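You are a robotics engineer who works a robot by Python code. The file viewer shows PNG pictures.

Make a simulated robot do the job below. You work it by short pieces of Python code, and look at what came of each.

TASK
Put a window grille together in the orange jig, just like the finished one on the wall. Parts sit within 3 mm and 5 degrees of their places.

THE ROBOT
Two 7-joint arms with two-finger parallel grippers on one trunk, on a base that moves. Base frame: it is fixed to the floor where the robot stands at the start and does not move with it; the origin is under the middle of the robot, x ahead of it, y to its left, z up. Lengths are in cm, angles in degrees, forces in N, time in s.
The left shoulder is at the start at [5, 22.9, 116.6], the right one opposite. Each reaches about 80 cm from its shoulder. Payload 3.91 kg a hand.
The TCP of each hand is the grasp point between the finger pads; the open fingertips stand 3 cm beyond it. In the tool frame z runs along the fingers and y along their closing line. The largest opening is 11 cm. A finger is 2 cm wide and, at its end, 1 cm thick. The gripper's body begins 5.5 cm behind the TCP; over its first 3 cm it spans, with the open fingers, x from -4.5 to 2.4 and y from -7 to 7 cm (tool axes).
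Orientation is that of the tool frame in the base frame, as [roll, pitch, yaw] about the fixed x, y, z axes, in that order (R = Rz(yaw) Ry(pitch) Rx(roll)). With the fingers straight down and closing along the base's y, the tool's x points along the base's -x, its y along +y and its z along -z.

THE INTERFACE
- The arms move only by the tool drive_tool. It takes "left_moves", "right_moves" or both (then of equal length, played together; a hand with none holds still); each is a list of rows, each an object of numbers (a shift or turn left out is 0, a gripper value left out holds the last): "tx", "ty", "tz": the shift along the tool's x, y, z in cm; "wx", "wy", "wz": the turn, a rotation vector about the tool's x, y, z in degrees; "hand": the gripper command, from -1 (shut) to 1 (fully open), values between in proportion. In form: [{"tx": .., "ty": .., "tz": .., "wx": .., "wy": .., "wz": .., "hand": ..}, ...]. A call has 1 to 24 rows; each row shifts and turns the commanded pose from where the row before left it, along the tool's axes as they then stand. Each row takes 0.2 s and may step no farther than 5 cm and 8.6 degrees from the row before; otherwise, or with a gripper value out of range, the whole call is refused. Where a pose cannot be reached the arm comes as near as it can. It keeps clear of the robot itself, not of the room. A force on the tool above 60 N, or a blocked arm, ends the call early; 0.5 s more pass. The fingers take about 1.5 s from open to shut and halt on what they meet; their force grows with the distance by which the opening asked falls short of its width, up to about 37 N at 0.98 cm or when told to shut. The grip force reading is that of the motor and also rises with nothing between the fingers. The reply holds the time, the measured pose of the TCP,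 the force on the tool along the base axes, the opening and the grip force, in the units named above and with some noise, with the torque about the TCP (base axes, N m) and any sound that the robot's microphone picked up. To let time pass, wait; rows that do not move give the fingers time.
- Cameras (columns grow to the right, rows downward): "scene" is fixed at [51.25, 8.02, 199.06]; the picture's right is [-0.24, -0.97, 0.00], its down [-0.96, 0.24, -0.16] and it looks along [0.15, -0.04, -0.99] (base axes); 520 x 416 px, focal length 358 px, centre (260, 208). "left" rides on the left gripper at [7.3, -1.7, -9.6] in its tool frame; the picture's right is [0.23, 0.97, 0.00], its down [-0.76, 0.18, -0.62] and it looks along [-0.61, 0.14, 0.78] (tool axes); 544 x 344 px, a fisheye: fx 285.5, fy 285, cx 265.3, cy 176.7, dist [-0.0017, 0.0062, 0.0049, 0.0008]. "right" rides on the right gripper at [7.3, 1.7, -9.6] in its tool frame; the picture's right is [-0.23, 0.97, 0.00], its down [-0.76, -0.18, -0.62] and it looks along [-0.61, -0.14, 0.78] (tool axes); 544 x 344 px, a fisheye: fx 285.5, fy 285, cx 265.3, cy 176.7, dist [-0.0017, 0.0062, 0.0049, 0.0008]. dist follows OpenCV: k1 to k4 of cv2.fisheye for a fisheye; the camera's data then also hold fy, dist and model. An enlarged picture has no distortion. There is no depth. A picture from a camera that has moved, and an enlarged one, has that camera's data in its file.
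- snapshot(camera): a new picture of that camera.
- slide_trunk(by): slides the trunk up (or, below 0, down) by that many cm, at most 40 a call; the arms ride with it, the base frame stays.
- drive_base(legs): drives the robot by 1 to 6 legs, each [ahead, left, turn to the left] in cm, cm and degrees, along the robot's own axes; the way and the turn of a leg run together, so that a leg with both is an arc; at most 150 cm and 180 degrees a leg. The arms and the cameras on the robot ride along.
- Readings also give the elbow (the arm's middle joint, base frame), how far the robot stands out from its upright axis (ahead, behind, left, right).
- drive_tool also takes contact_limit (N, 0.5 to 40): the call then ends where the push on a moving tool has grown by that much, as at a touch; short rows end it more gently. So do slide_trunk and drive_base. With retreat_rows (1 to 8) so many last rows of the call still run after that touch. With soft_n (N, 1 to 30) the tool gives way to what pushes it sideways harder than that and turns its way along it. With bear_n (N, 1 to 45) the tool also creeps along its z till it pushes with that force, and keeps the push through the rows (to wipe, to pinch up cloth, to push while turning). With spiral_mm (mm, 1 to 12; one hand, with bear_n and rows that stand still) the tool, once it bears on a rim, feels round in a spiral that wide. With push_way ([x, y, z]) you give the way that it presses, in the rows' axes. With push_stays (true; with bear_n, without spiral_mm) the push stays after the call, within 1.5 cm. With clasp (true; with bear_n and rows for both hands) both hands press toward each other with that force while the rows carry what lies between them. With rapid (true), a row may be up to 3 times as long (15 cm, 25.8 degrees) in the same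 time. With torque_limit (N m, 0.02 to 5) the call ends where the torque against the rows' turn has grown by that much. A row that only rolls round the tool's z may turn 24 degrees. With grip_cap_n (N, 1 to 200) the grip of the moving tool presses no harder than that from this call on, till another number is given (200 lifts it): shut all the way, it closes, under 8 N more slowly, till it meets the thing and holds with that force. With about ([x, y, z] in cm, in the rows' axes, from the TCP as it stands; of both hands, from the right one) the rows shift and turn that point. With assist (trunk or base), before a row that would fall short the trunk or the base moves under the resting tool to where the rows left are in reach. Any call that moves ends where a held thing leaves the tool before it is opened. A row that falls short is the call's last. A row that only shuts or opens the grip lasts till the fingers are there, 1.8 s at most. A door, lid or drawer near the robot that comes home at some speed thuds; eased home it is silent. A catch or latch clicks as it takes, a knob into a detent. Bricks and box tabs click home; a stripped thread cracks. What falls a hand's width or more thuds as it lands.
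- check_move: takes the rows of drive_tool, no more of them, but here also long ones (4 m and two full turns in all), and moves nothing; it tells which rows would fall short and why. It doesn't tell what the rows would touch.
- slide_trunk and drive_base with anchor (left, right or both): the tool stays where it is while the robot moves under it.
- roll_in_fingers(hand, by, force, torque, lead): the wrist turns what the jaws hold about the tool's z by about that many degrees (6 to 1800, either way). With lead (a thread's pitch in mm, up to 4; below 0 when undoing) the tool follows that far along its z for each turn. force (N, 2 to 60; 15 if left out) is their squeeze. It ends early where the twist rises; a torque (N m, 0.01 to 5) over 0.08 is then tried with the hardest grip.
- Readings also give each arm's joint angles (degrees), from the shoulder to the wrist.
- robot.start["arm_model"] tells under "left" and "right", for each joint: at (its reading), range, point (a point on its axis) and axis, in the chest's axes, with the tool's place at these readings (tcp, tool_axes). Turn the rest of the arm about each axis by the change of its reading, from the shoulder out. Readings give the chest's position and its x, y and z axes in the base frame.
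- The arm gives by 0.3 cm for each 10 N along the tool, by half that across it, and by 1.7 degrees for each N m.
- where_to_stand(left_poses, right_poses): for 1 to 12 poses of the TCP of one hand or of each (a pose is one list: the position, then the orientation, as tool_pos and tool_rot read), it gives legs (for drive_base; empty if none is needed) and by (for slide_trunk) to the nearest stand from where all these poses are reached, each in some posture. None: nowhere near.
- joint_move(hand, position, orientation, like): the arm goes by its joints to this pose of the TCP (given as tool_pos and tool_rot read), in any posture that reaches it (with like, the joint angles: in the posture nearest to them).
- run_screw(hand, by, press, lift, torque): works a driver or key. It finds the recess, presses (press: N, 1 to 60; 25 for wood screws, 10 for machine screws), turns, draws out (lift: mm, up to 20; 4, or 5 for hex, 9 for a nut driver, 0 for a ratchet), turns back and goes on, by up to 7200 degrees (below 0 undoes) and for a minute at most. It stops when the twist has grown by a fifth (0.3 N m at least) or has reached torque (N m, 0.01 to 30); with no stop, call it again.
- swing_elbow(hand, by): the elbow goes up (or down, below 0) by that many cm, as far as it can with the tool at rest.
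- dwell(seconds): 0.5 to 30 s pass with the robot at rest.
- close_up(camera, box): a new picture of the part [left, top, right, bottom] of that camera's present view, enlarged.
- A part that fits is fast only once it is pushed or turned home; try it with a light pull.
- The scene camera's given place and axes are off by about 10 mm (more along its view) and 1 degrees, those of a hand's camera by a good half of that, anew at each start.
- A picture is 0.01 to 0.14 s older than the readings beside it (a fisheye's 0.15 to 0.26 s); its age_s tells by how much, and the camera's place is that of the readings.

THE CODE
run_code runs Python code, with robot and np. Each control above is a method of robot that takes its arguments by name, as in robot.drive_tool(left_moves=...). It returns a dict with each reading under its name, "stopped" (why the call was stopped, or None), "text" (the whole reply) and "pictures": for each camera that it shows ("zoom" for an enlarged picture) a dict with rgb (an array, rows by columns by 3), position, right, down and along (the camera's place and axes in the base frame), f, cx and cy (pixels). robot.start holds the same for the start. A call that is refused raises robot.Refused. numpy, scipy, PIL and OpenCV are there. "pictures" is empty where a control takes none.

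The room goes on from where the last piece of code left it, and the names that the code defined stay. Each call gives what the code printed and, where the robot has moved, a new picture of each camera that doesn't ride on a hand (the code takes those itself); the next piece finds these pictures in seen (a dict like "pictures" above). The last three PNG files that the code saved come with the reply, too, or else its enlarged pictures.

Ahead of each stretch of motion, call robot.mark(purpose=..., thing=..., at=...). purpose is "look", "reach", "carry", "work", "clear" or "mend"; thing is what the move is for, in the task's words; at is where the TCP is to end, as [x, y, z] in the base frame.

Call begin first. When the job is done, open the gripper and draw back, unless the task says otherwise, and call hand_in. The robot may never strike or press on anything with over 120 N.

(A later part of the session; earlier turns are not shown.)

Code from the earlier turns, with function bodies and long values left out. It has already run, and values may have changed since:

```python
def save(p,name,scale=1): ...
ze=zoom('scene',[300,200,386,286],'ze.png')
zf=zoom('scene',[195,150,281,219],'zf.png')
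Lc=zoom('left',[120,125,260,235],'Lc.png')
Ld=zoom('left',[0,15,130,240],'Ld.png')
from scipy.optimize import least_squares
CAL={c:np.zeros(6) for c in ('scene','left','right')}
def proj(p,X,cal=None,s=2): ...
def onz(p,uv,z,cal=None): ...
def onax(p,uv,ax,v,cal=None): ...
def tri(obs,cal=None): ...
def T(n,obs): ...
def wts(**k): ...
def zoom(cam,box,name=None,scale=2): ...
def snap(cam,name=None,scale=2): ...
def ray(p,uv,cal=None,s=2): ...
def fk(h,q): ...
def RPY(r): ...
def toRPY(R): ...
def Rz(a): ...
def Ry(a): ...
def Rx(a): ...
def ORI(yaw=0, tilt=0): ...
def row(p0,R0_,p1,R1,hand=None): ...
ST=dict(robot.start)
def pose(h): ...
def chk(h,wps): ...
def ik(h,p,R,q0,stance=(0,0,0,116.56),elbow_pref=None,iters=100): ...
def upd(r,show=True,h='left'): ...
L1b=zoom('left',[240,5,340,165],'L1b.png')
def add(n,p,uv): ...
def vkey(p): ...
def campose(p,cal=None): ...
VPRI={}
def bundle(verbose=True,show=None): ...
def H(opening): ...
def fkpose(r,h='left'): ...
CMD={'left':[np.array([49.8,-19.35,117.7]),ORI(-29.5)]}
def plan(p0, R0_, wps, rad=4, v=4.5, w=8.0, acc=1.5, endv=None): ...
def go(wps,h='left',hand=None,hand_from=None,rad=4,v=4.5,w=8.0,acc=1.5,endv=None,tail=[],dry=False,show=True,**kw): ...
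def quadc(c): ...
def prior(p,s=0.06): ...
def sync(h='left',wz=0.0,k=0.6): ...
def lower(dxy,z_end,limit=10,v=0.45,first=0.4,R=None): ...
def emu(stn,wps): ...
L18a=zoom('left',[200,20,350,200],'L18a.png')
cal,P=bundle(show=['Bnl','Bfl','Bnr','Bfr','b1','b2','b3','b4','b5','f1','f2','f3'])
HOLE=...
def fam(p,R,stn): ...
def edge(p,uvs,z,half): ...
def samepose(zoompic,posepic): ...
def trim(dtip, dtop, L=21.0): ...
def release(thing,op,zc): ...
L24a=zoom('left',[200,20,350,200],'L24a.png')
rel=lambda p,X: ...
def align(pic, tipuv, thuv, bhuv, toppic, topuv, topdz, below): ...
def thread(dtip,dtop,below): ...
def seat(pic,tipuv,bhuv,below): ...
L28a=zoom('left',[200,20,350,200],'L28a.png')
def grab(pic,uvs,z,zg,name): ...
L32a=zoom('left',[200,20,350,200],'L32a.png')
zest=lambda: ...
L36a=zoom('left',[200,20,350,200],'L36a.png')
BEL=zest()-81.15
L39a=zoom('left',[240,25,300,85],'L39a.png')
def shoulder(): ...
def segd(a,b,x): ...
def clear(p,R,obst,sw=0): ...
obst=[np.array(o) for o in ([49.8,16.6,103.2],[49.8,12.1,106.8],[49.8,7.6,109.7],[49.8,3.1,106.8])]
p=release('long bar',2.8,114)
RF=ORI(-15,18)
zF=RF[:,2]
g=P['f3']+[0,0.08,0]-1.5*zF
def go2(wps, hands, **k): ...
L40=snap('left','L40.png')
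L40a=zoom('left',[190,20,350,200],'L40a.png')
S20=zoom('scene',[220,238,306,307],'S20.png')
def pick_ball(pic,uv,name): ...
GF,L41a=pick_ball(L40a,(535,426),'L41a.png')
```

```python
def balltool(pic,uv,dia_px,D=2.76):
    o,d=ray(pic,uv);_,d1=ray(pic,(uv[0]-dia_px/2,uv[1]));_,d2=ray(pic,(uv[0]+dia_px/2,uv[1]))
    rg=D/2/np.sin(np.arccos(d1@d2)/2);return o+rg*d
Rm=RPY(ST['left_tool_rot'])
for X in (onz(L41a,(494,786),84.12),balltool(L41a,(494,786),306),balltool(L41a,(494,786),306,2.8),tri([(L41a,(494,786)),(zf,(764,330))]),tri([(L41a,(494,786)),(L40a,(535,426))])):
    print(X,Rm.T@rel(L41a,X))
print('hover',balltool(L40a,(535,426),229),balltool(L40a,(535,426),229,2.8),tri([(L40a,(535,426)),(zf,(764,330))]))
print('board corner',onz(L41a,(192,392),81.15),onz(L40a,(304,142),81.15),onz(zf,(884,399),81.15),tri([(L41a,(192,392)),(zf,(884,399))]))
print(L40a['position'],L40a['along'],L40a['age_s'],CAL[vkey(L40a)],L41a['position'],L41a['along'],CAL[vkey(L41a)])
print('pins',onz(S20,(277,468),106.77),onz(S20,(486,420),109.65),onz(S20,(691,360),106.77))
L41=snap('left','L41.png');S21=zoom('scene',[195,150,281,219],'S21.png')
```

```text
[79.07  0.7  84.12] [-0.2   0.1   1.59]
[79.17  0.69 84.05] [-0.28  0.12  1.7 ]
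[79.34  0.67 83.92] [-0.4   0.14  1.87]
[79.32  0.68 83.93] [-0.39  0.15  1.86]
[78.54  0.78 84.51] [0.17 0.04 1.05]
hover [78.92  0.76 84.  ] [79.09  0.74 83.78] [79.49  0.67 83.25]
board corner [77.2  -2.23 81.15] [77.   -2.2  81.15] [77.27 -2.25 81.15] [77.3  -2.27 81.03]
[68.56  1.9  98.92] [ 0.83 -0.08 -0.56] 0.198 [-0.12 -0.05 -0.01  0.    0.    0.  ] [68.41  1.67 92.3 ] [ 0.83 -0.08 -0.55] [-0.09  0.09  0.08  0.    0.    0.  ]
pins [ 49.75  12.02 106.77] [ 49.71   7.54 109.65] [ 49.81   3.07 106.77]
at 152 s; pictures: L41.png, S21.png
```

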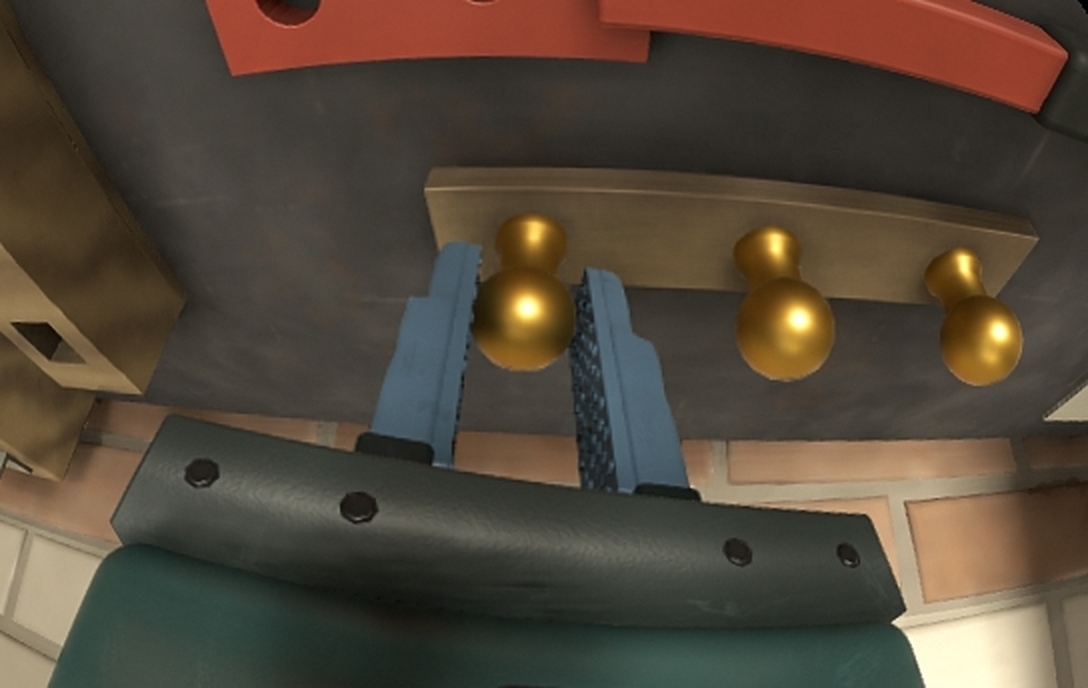

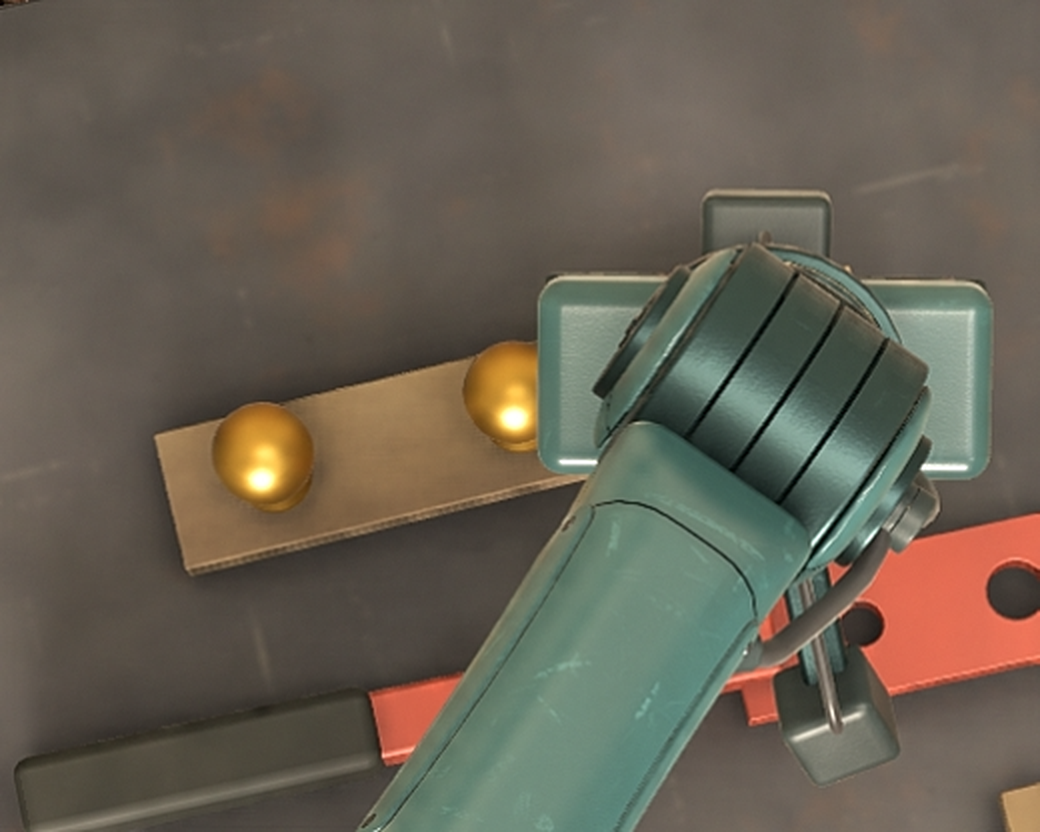

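```python
for p_,n,uv in [(L41a,'f3',(494,786)),(L41,'f2',(785,329)),(L41,'f1',(981,340)),(L41a,'fbr',(192,392)),(zf,'fbr',(884,399)),(Lc,'fbr',(359,613)),(L41,'fbl',(1037,238)),(zf,'fbl',(188,569)),(Lc,'fbl',(979,716)),(L40a,'f3',(535,426)),(L40a,'fbr',(304,142)),(L40,'f2',(742,171)),(L40,'f1',(914,192)),(L40,'fbl',(960,119)),
  (L36a,'Bnr',(735,325)),(L36a,'Bfr',(664,537)),(L36a,'b1',(460,691)),(L36a,'rk1',(379,13)),(L36a,'rk2',(622,77)),(L24a,'b1',(745,458)),(L24a,'Bnr',(882,166)),(L28a,'b5',(449,699)),(L28a,'f3',(965,831)),(L32a,'b3',(461,704)),(L32a,'Bfr',(821,165))]: add(n,p_,uv)
cal,P=bundle(show=['Bnl','Bfl','Bnr','Bfr','b1','b3','b5','f1','f2','f3','fbr','fbl']);CAL.update(cal)
BT=Rm.T@rel(L41a,P['f3']);print('ball in tool',BT)
PIN={2:onz(S20,(277,468),106.77),3:onz(S20,(486,420),109.65),4:onz(S20,(691,360),106.77)};print(PIN)
def carry_finial(k,BT,thing,GF):
    RP=ORI(65,18.2);off=RP@BT
    hov=PIN[k]+[0,0.08,0.55+2.92]-off
    robot.mark(purpose='carry',thing=thing,at=(hov-[0,0,1.65]).tolist())
    r=go([([GF[0],GF[1],93],CMD['left'][1],3.7),([58,hov[1],hov[2]+2.2],RP,3.5),(hov+[0,0,1.5],RP,0.7),(hov,RP)],acc=1.0,endv=0.4)
    return r
r=carry_finial(4,BT,'first finial onto the right medium bar',GF)
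L42=snap('left','L42.png');prior(L42)
L42a=zoom('left',[215,70,315,190],'L42a.png')
```

```text
scene [ 0.2  -0.28  0.93  0.15  0.32 -0.21]
left [ 0.2  -0.37 -0.92 -0.29 -0.1  -0.03]
right [ 0.17 -0.56  0.7  -0.11 -0.1   0.33]
('left', array([ 32.03,  11.91, 127.21])) [-0.05  0.06  0.04 -0.03 -0.01  0.02]
('left', array([ 37.09, -19.23, 123.24])) [-0.05  0.21  0.11  0.07 -0.04  0.  ]
('left', array([ 42.51, -19.4 , 116.28])) [ 0.06 -0.04  0.08 -0.02  0.01 -0.01]
('left', array([ 42.77, -17.26, 127.2 ])) [-0.18  0.12  0.01 -0.04  0.06  0.  ]
('left', array([ 47.93, -18.9 , 120.2 ])) [ 0.04 -0.11  0.07 -0.04 -0.01 -0.01]
('left', array([ 51.28,  13.59, 109.68])) [ 0.11  0.09  0.01  0.01 -0.01 -0.  ]
('left', array([ 53.65, -19.42, 117.82])) [-0.04  0.2   0.12  0.04  0.02  0.05]
('left', array([ 58.05,  -4.38, 108.86])) [ 0.05  0.09  0.09 -0.02  0.   -0.01]
('left', array([ 59.22, -18.95, 120.36])) [-0.25  0.11 -0.01  0.03  0.02  0.01]
('left', array([65.39,  0.18, 93.18])) [ 0.17  0.09  0.04 -0.01 -0.02  0.02]
('left', array([65.49,  0.22, 99.57])) [-0.02  0.02  0.09  0.01  0.02 -0.03]
('left', array([68.41,  1.67, 92.3 ])) [-0.13  0.12  0.06  0.01  0.02 -0.01]
('left', array([68.56,  1.9 , 98.92])) [-0.04 -0.05  0.09  0.01 -0.04 -0.  ]
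('left', array([ 80.86, -15.71, 109.03])) [ 0.05  0.12  0.16  0.01  0.   -0.01]
('left', array([ 81.7 , -24.61, 110.13])) [ 0.11  0.08 -0.06 -0.01  0.   -0.02]
('right', array([ 24.64, -13.68, 126.9 ])) [-0.04  0.03 -0.05  0.   -0.   -0.01]
Bnl [46.54 24.84 81.2 ] 1.3
Bfl [52.75 24.81 81.2 ] 0.9
Bnr [46.68 -9.58 81.2 ] 2.2
Bfr [52.89 -9.57 81.2 ] 2.6
f1 [79.21 14.7  83.63] 1.0
f2 [79.23  7.71 83.63] 1.4
f3 [79.24  0.7  83.63] 1.8
b1 [ 44.33 -17.37 108.74] 2.6
b3 [ 55.29 -17.35 105.84] 1.4
b5 [ 66.29 -17.33 105.83] 2.2
fbr [77.31 -2.25 80.71] 1.5
fbl [77.27 17.66 80.62] 1.3
ball in tool [-0.26  0.13  2.1 ]
{2: array([ 49.75,  12.04, 106.77]), 3: array([ 49.71,   7.59, 109.65]), 4: array([ 49.81,   3.13, 106.77])}
t 156.7 stopped None pos [49.64, 2.42, 112.08] rot [-179.9, 18.2, -115.1] F [0.1, -0.7, -1.0] M [-0.01, -0.02, 0.01] open 2.68 grip 36.9
  q [98.0, 66.0, -93.0, 135.3, -89.9, 108.2, -17.0] elbow [49.94, 26.88, 129.7] chest [8.04, -7.16, 127.59] {"left joints allow a turn about the tool's z of": [150.0, -180.0]}
  rows 22 cmd [ 49.54   2.34 112.15] meas-cmd [ 0.1   0.08 -0.07] fk-cmd [ 0.05  0.18 -0.14] rot err [-0.04 -0.09 -0.13]
at 157 s; pictures: scene, L42.png, L42a.png
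```

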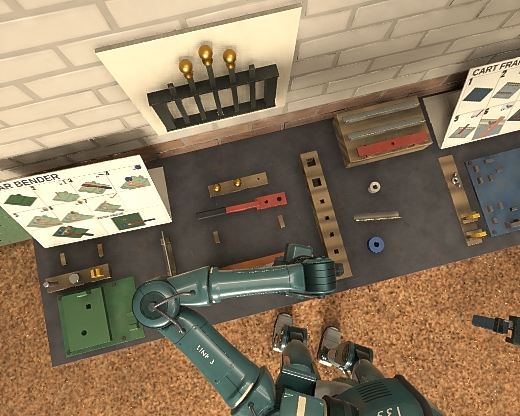

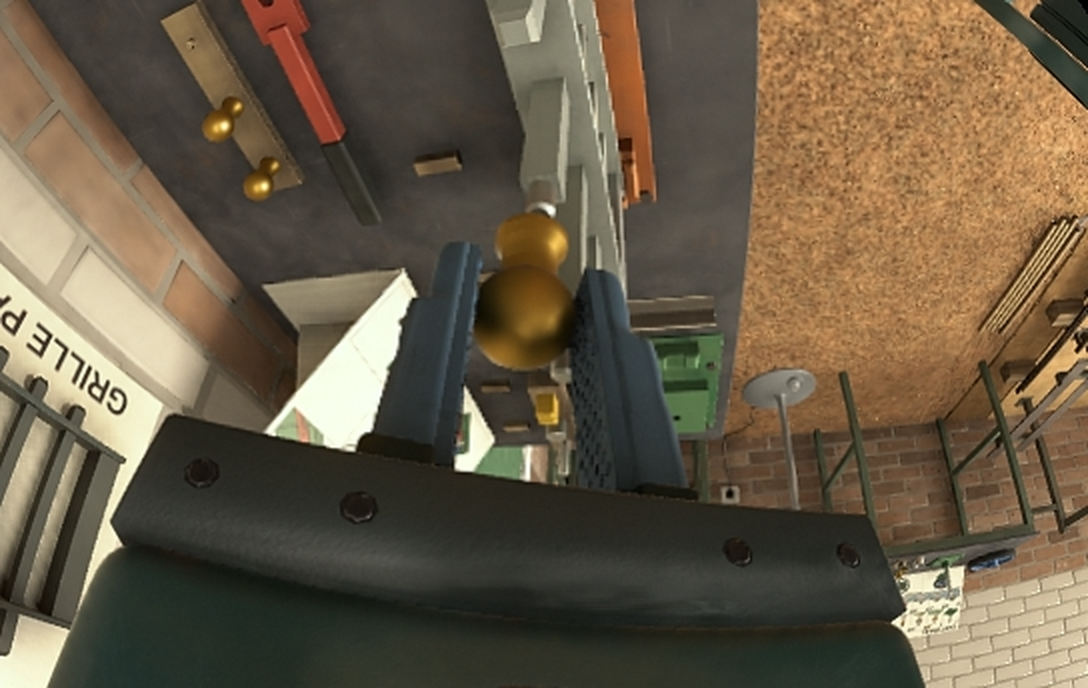

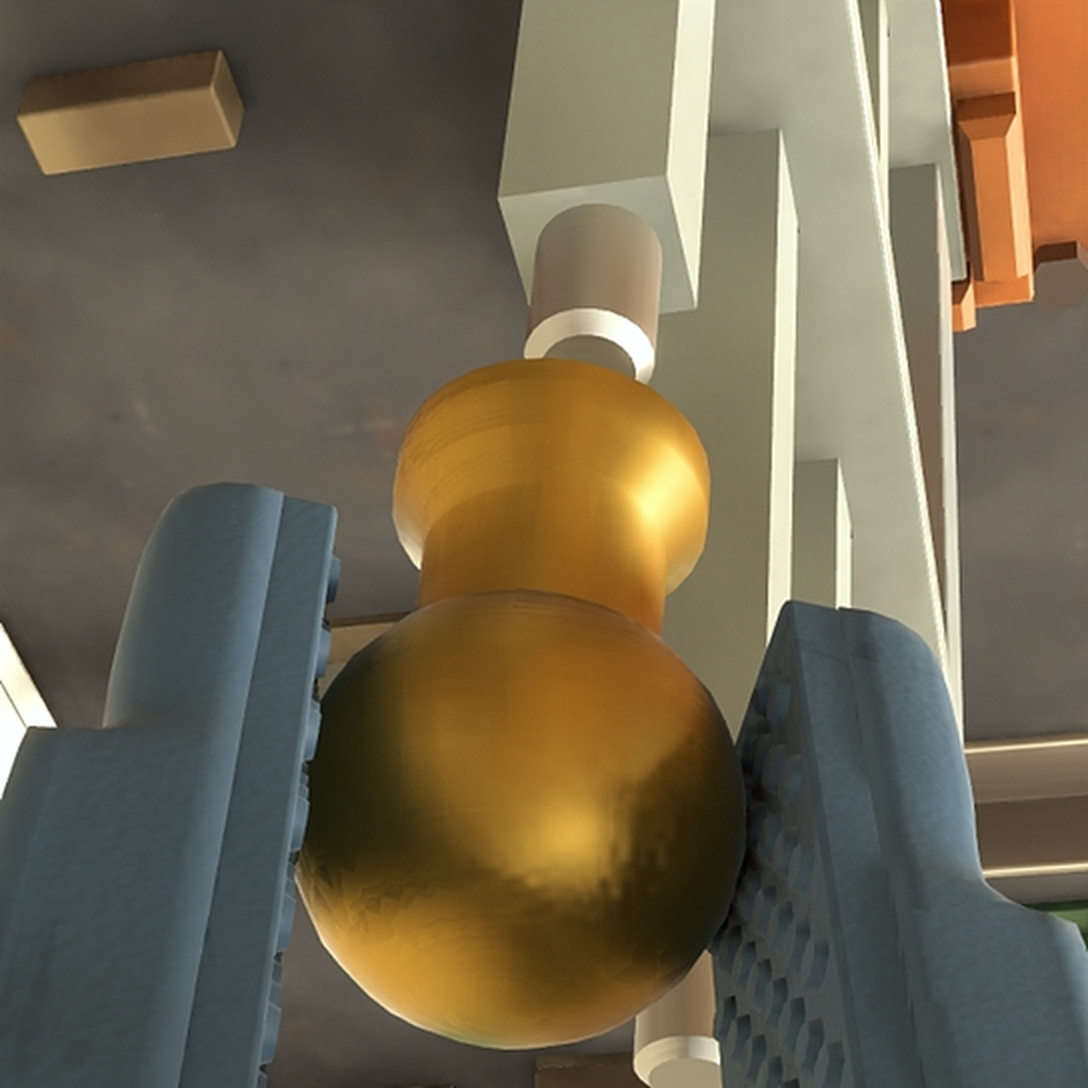

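```python
L42b=zoom('left',[230,0,320,110],'L42b.png')
L42c=zoom('left',[245,150,315,220],'L42c.png')
for z in (105.0,105.25,105.5):
    c=np.array([onz(L42a,uv,z) for uv in [(499,196),(666,175),(697,307)]]);print(z,(c[0]+c[2])/2,np.linalg.norm(c[0]-c[1]),np.linalg.norm(c[2]-c[1]))
sh=tri([(ze,(544,301)),(Ld,(433,764)),(L18a,(712,137)),(L32a,(526,618))]);sh2=tri([(L18a,(568,97)),(L32a,(422,597)),(L1b,(533,868)),(Ld,(392,757))]);print('shoulder in rack',sh,sh2,np.linalg.norm(sh-sh2),P['b3'],P['b4'],P['b1'])
Rn=RPY(ST['left_tool_rot'])
o1,M1=campose(L41a);o2,M2=campose(L42a)
def carried(X,pa,pb):
    o1,M1=campose(pa);o2,M2=campose(pb);return o2+M2@(M1.T@(np.array(X)-o1))
ball=carried(P['f3'],L41a,L42a);foot=carried(P['f3']-[0,0,2.95],L41a,L42a);print('ball',ball,proj(L42a,ball),'foot',foot,proj(L42a,foot))
```

```text
105.0 [ 49.8    3.31 105.  ] 1.2058328316386497 1.2054407465185346
105.25 [ 49.74   3.1  105.25] 1.18449066640555 1.184105520842227
105.5 [ 49.68   2.9  105.5 ] 1.1631485011724498 1.1627702951659211
shoulder in rack [ 54.67 -16.73 104.7 ] [ 54.69 -17.95 104.68] 1.2160450530210658 [ 55.29 -17.35 105.84] [ 60.79 -17.35 102.21] [ 44.33 -17.37 108.74]
ball [ 49.94   3.26 110.19] [522.55 820.42] foot [ 49.93   3.25 107.24] [558.09 470.93]
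at 157 s; pictures: L42b.png, L42c.png
```

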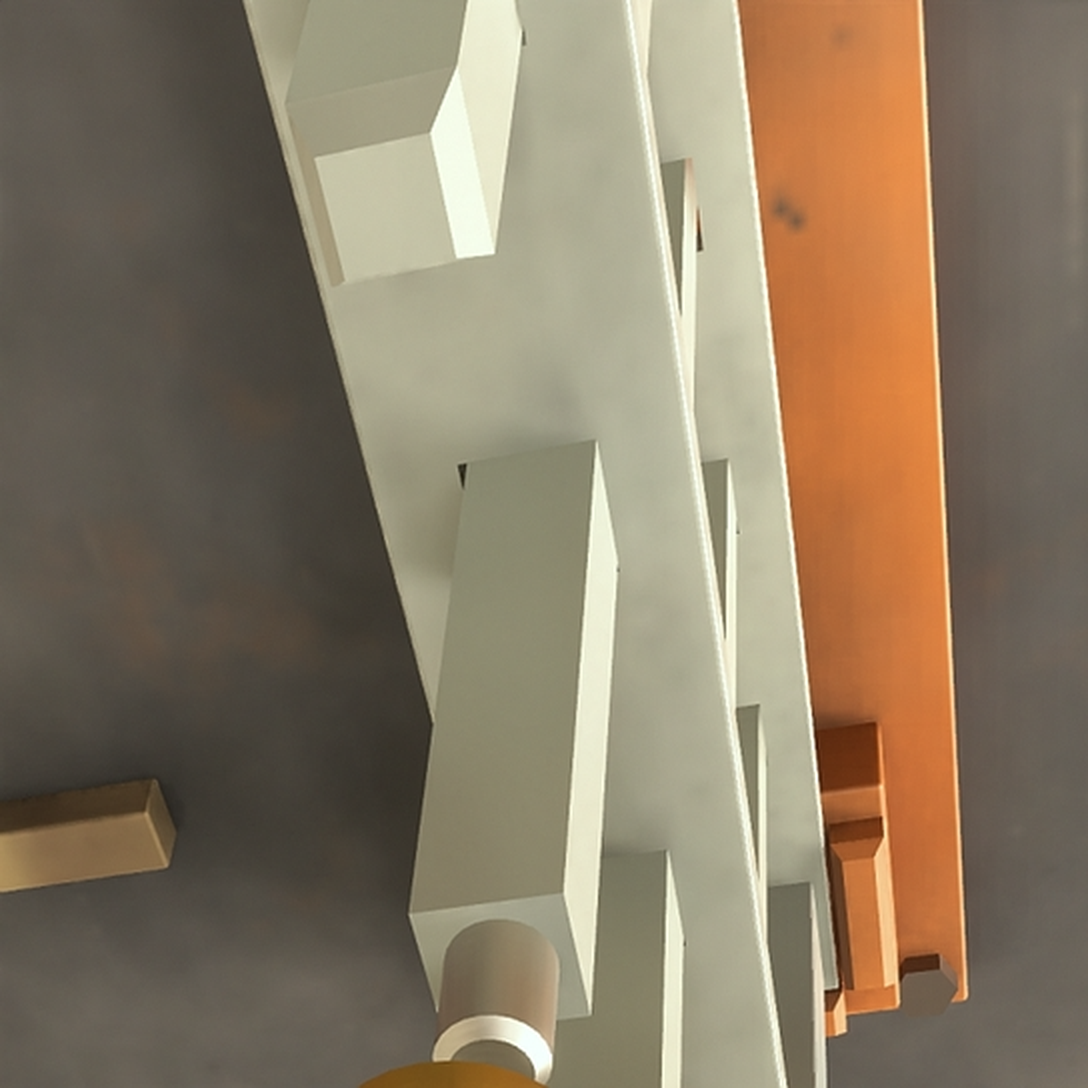

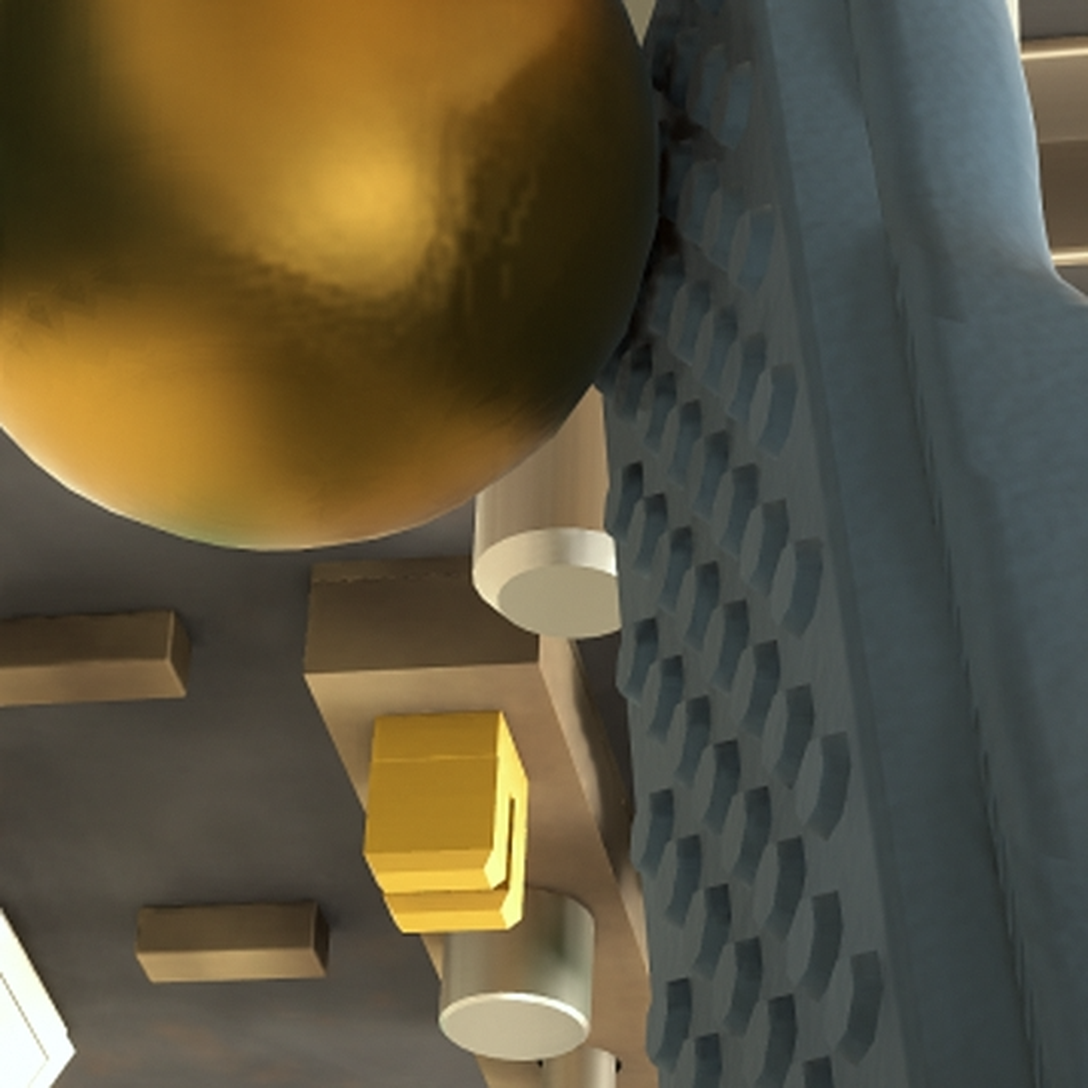

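```python
print('long pin',onax(L42c,(565,599),1,7.68),'exp z',P['b1'][2]+0.5)
q=quadc([(315,157),(430,133),(457,259),(344,281)]);print('short top',onz(L42b,q,102.71),onz(S20,(879,305),102.71))
print('corner at rail',onz(L42b,(596,440),98.97),'corner at shoulder',onz(L42b,(562,894),105.19),onz(L42b,(596,440),98.85),onz(L42b,(562,894),105.07))
print('bolt',onz(L42b,(927,992),81.2),P['Bnl'],'f2',onz(L42,(218,125),83.63),P['f2'])
print('ball by size',balltool(L42a,(523,820),450,2.8),ball)
```

```text
long pin [ 49.71   7.68 109.37] exp z 109.23670683386213
short top [ 49.81  -1.3  102.71] [ 49.88  -1.36 102.71]
corner at rail [49.16  2.52 98.97] corner at shoulder [ 49.17   2.57 105.19] [49.17  2.59 98.85] [ 49.2    2.66 105.07]
bolt [46.53 24.88 81.2 ] [46.54 24.84 81.2 ] f2 [79.26  7.74 83.63] [79.23  7.71 83.63]
ball by size [ 50.02   3.54 109.96] [ 49.94   3.26 110.19]
at 157 s; pictures: none, as the robot has not moved
```

```python
r=lower((-0.18,-0.12),109.6,6,v=0.3)
L43a=zoom('left',[215,70,315,190],'L43a.png');prior(L43a)
```

```text
stopped: stopped in row 9 (left hand): the force on the tool changed by as much pos [49.56, 2.27, 110.04] fk [ 49.58   2.38 110.04] rot [179.9, 18.3, -115.1] F [-0.7, 0.1, -3.4] M [0.03, 0.04, 0.01] open 2.68 [('heard', 'snap')]
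at 159 s; pictures: scene, L43a.png
```

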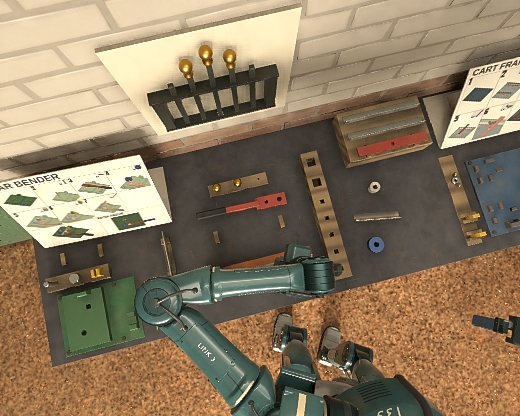

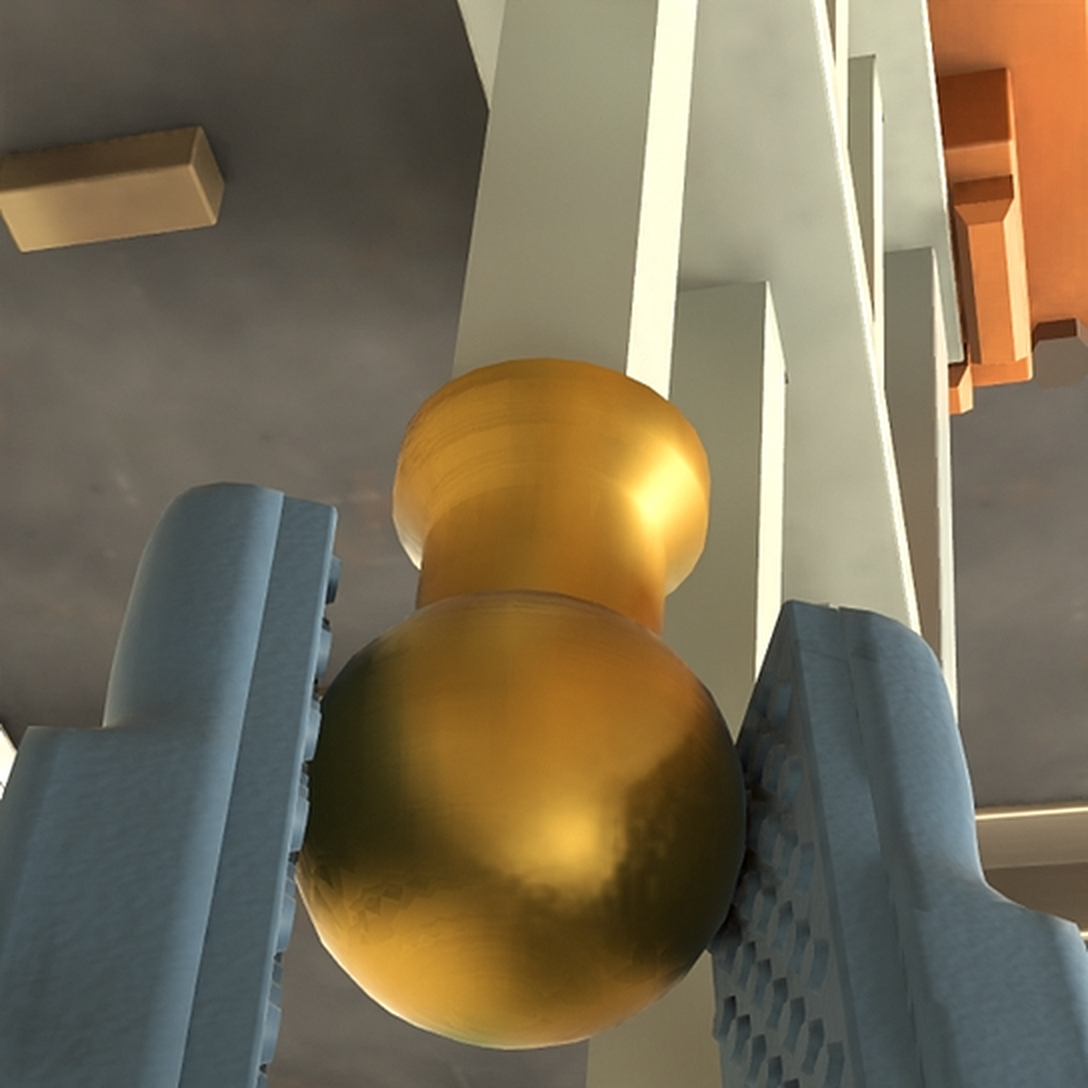

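```python
def pull(thing):
    p,R=CMD['left'];p=p.copy()
    robot.mark(purpose='work',thing=thing+', light pull',at=(p+[0,0,0.25]).tolist())
    r=go([(p+[0,0,0.25],R)],tail=[{},{},{}],show=False);print('pull',r['left_tool_pos'],r.get('left_mean force'),r.get('heard'))
    return r['left_mean force'][2],p
fz,ps_=pull('first finial')
L44a=zoom('left',[215,70,315,190],'L44a.png')
```

```text
pull [49.59, 2.29, 110.27] [0.17, 0.73, -3.72] None
at 160 s; pictures: scene, L44a.png
```

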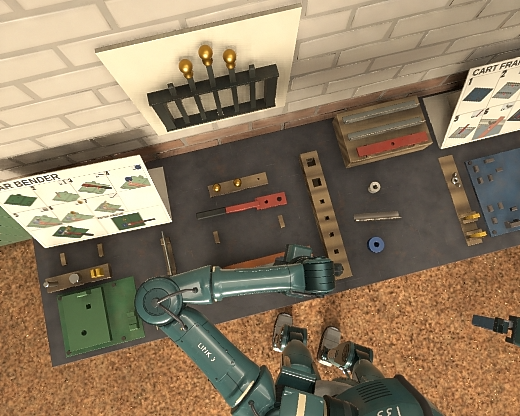

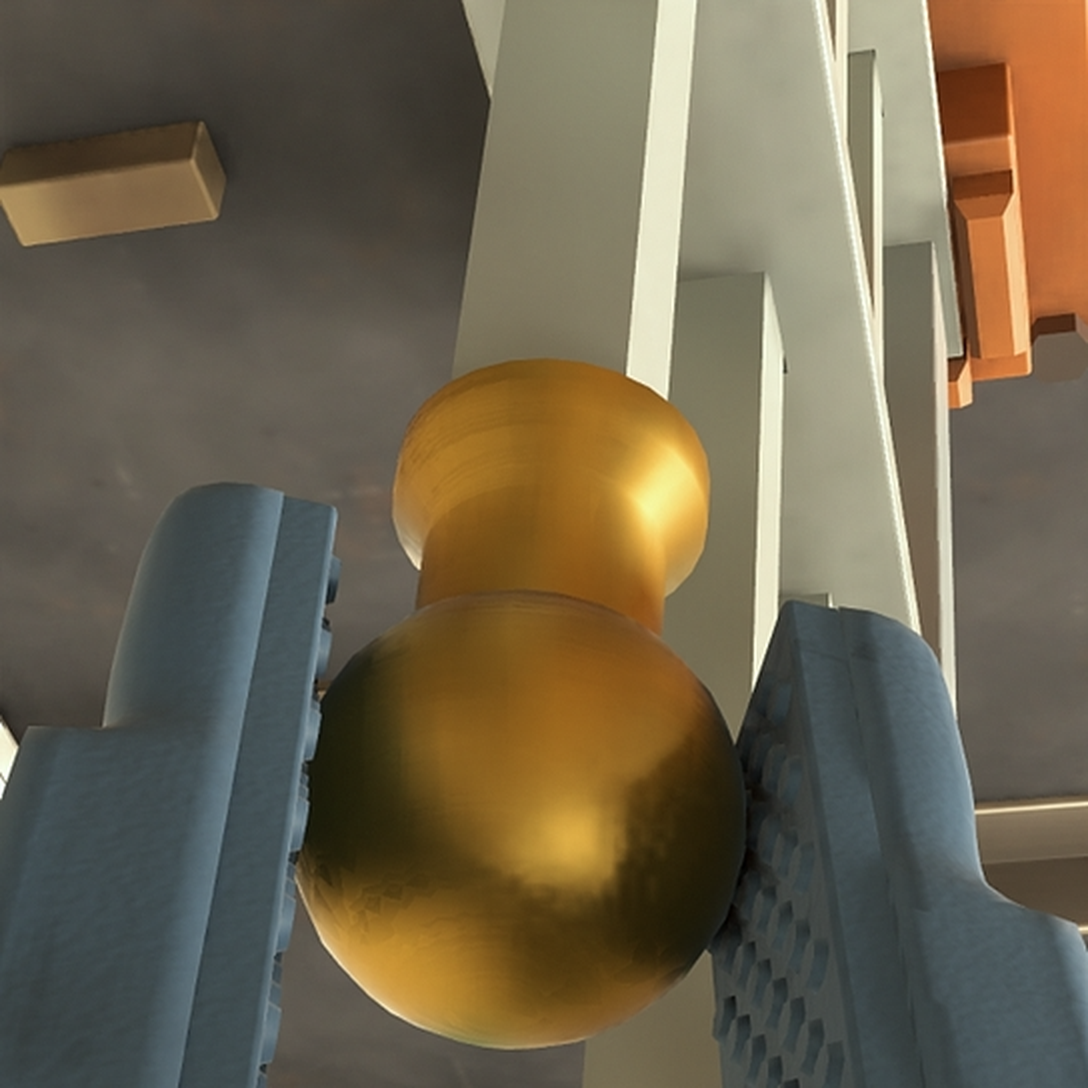

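```python
def setback(thing,p):
    R=CMD['left'][1];robot.mark(purpose='work',thing=thing+', set back down',at=(p-[0,0,0.15]).tolist())
    r=go([(p-[0,0,0.15],R)],show=False);print('down',r['left_tool_pos'],r['left_contact_force'])
    return release(thing,4.6,float(p[2]+5))
def to_finial(f,thing,p):
    g=P[f]+[0,0.05,0]-1.9*zF
    robot.mark(purpose='reach',thing=thing,at=g.tolist())
    return go([([p[0],p[1],p[2]+6.5],CMD['left'][1],2.5),([67,(p[1]+g[1])/2,112],ORI(20,18),7),(g+[0,0,8],RF,2),(g+[0,0,4],RF)],endv=0.6)
p=setback('first finial',ps_)
r=to_finial('f2','second brass finial',p)
L45a=zoom('left',[190,20,350,200],'L45a.png');prior(L45a)
S22=zoom('scene',[220,238,306,307],'S22.png')
```

```text
down [49.49, 2.28, 110.14] [0.4, 0.5, 2.4]
t 165.3 stopped None pos [78.98, 8.08, 89.48] rot [-179.9, 18.1, 165.1] F [0.2, 0.1, 0.4] M [-0.01, -0.01, -0.03] open 4.56 grip 0.0
  q [71.6, 58.4, -100.8, 65.5, -97.3, 45.5, -152.1] elbow [51.11, 24.04, 121.73] chest [8.03, -7.15, 127.59] {"left joints allow a turn about the tool's z of": [20.0, -320.0]}
  rows 18 cmd [78.66  7.91 89.44] meas-cmd [0.32 0.17 0.04] fk-cmd [0.29 0.09 0.01] rot err [-0.12 -0.07  0.07]
at 165 s; pictures: scene, L45a.png, S22.png
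```

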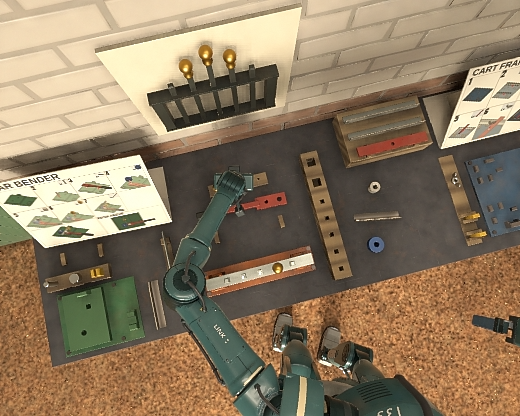

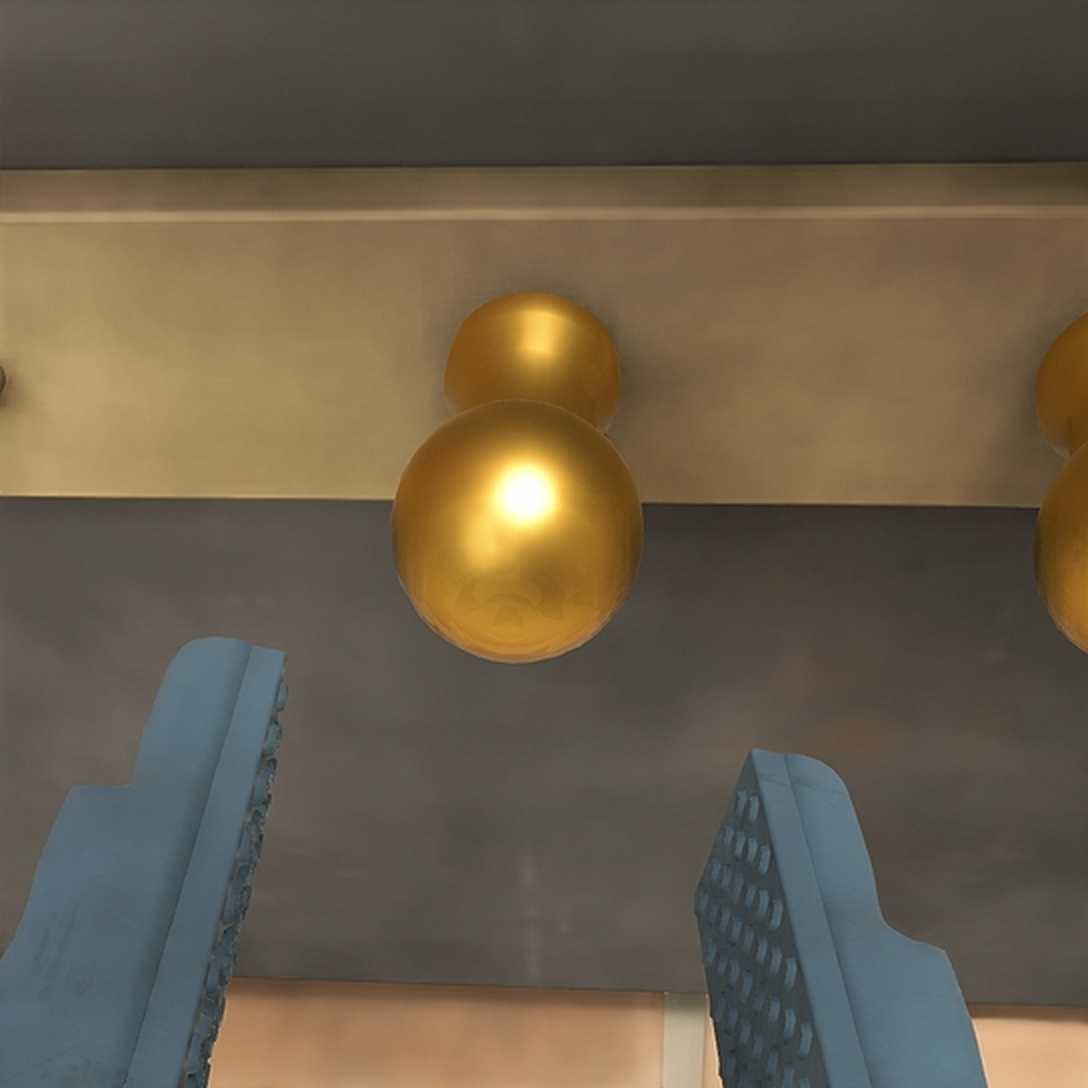

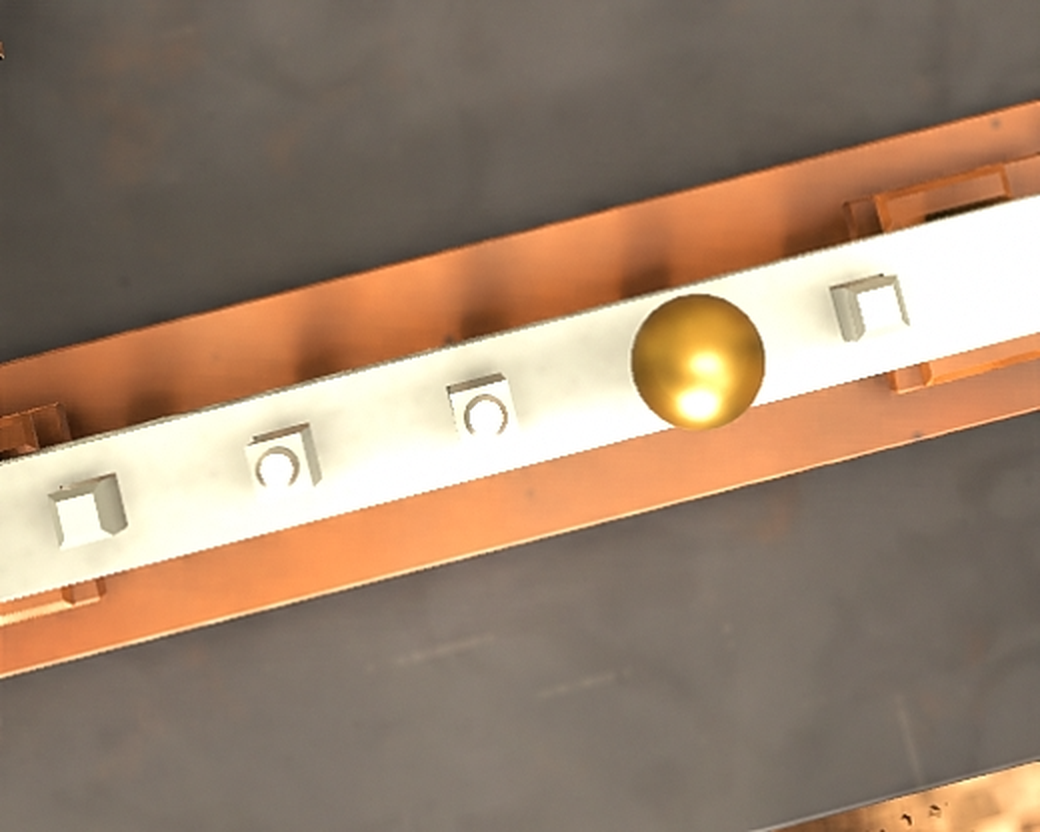

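```python
CMD['left'][0]=CMD['left'][0]+[0.25,0.1,0];prior(L45a)
def pick_ball(pic,uv,name,f):
    X=onz(pic,uv,83.63);d=rel(pic,X);p,R=CMD['left'];g=p+d-R@[-0.1,0.12,2.0];print('ball',X,P[f],'goal',g)
    assert abs(g[2]-85.5)<0.3 and np.linalg.norm(X-P[f])<0.4
    r=go([(g+[0,0,2.5],R),(g,R)],acc=1.2,endv=0.6,tail=[{'hand':-1}])
    assert 2.5<r['left_opening']<2.85
    z_=zoom('left',[190,40,350,210],name);prior(z_);return CMD['left'][0].copy(),z_
GF,L46a=pick_ball(L45a,(517,531),'L46a.png','f2')
L46=snap('left','L46.png');Rm=RPY(ST['left_tool_rot'])
```

```text
ball [79.05  7.79 83.63] [79.23  7.71 83.63] goal [78.26  7.87 85.47]
t 167.3 stopped None pos [78.2, 7.92, 85.56] rot [-179.9, 18.1, 165.1] F [0.2, 0.5, 0.9] M [-0.02, 0.01, 0.0] open 2.63 grip 37.1
  q [66.9, 55.5, -101.2, 61.8, -97.5, 40.8, -151.7] elbow [51.02, 22.74, 119.86] chest [8.04, -7.15, 127.59] {"left joints allow a turn about the tool's z of": [20.0, -320.0]}
  rows 6 cmd [78.26  7.87 85.47] meas-cmd [-0.06  0.05  0.09] fk-cmd [-0.08  0.05 -0.01] rot err [-0.12 -0.07  0.07]
at 167 s; pictures: scene, L46a.png, L46.png
```

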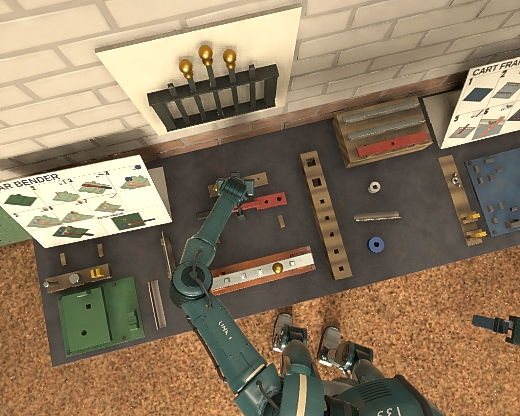

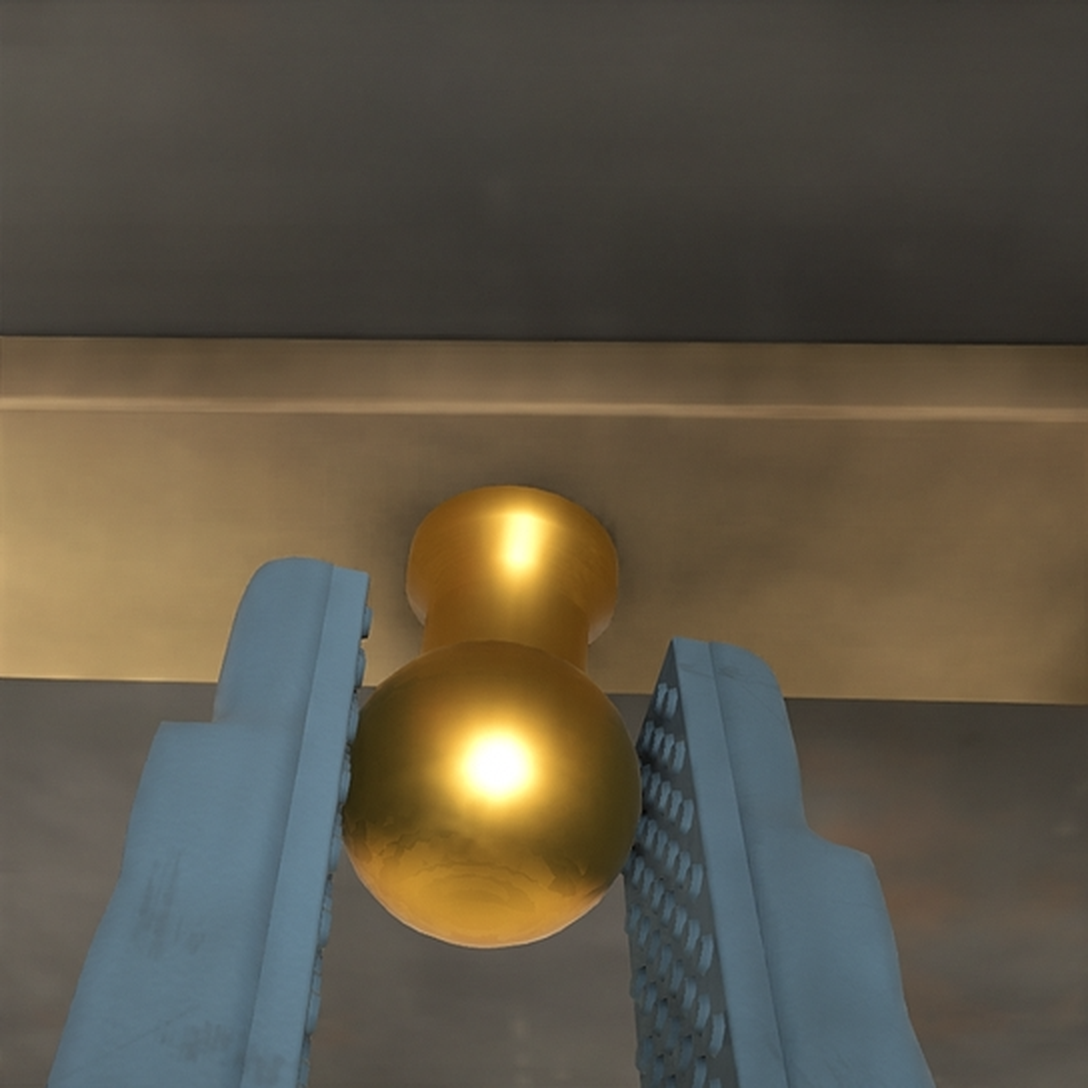

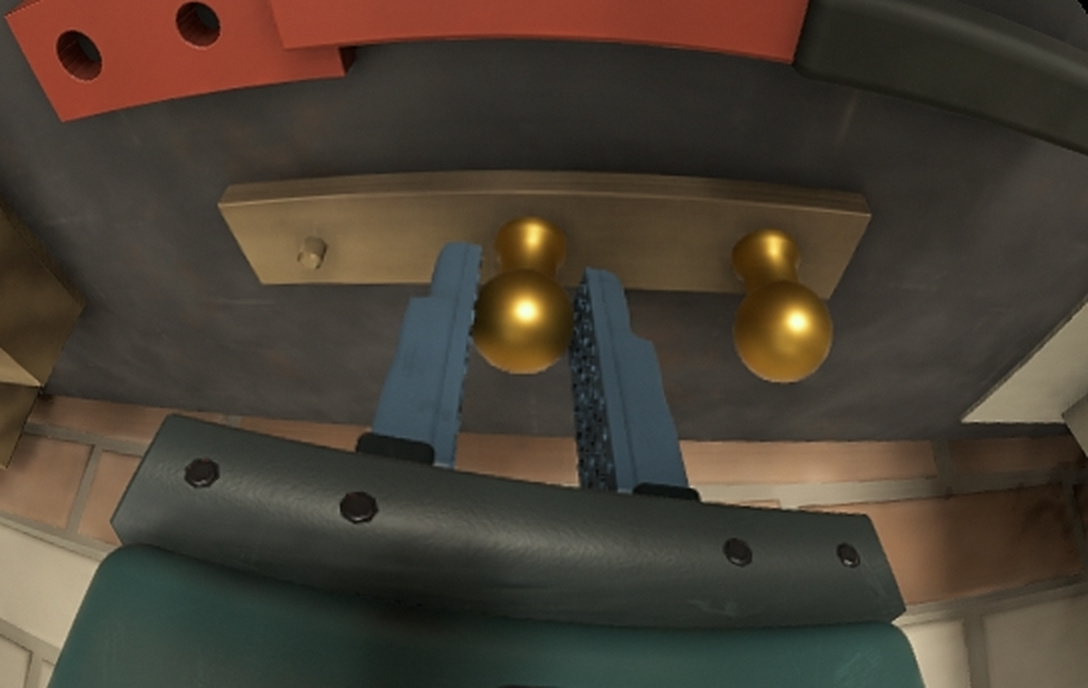

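```python
def refit(pic_obs):
    # shift one view so that known points fit it
    k=vkey(pic_obs[0][0]);m=VPRI[k][0]
    def res(x):
        cal=dict(CAL);cal[k]=x
        return np.concatenate([(x-m)/[.08,.08,.08,.06,.06,.06]]+[(proj(p,X,cal)-uv)/1.5 for p,X,uv in pic_obs])
    s=least_squares(res,m.copy());CAL[k]=s.x;print('refit',s.x-m,np.abs(s.fun[6:]).max()*1.5)
refit([(L46a,P['f2'],(492,794)),(L46,P['f1'],(783,331)),(L46,P['fbr'],(218,206)),(L46,P['fbl'],(872,213))])
BT=Rm.T@rel(L46a,P['f2']);print(BT)
PIN={2:onz(S22,(277,468),106.33),3:onz(S22,(486,416),109.24)};print(PIN)
def carry_finial(k,BT,thing,GF,yaw):
    RP=ORI(yaw,18.0);off=RP@BT
    hov=PIN[k]+[-0.03,0.05,0.8+2.95]-off
    robot.mark(purpose='carry',thing=thing,at=(hov-[0,0,1.95]).tolist())
    return go([([GF[0],GF[1],93],CMD['left'][1],3.7),([58,hov[1],hov[2]+2.0],RP,3.5),(hov+[0,0,1.2],RP,0.7),(hov,RP)],acc=1.0,endv=0.4)
r=carry_finial(2,BT,'second finial onto the left medium bar',GF,63)
L47=snap('left','L47.png');prior(L47)
L47a=zoom('left',[215,70,315,190],'L47a.png')
```

```text
refit [-0.02 -0.02  0.01 -0.01  0.   -0.03] 2.743796723102207
[-0.37  0.1   2.09]
{2: array([ 49.74,  12.07, 106.33]), 3: array([ 49.78,   7.57, 109.24])}
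t 172.0 stopped None pos [49.3, 11.34, 111.94] rot [-179.9, 18.1, -117.1] F [0.1, 0.1, -1.5] M [0.01, 0.03, 0.0] open 2.63 grip 36.4
  q [93.1, 88.1, -87.1, 142.7, -95.4, 108.6, -34.7] elbow [41.73, 35.49, 127.91] chest [8.05, -7.15, 127.6] {"left joints allow a turn about the tool's z of": [130.0, -200.0]}
  rows 22 cmd [ 49.34  11.18 111.95] meas-cmd [-0.04  0.16 -0.01] fk-cmd [-0.1   0.1  -0.13] rot err [ 0.05 -0.13 -0.13]
at 172 s; pictures: scene, L47.png, L47a.png
```

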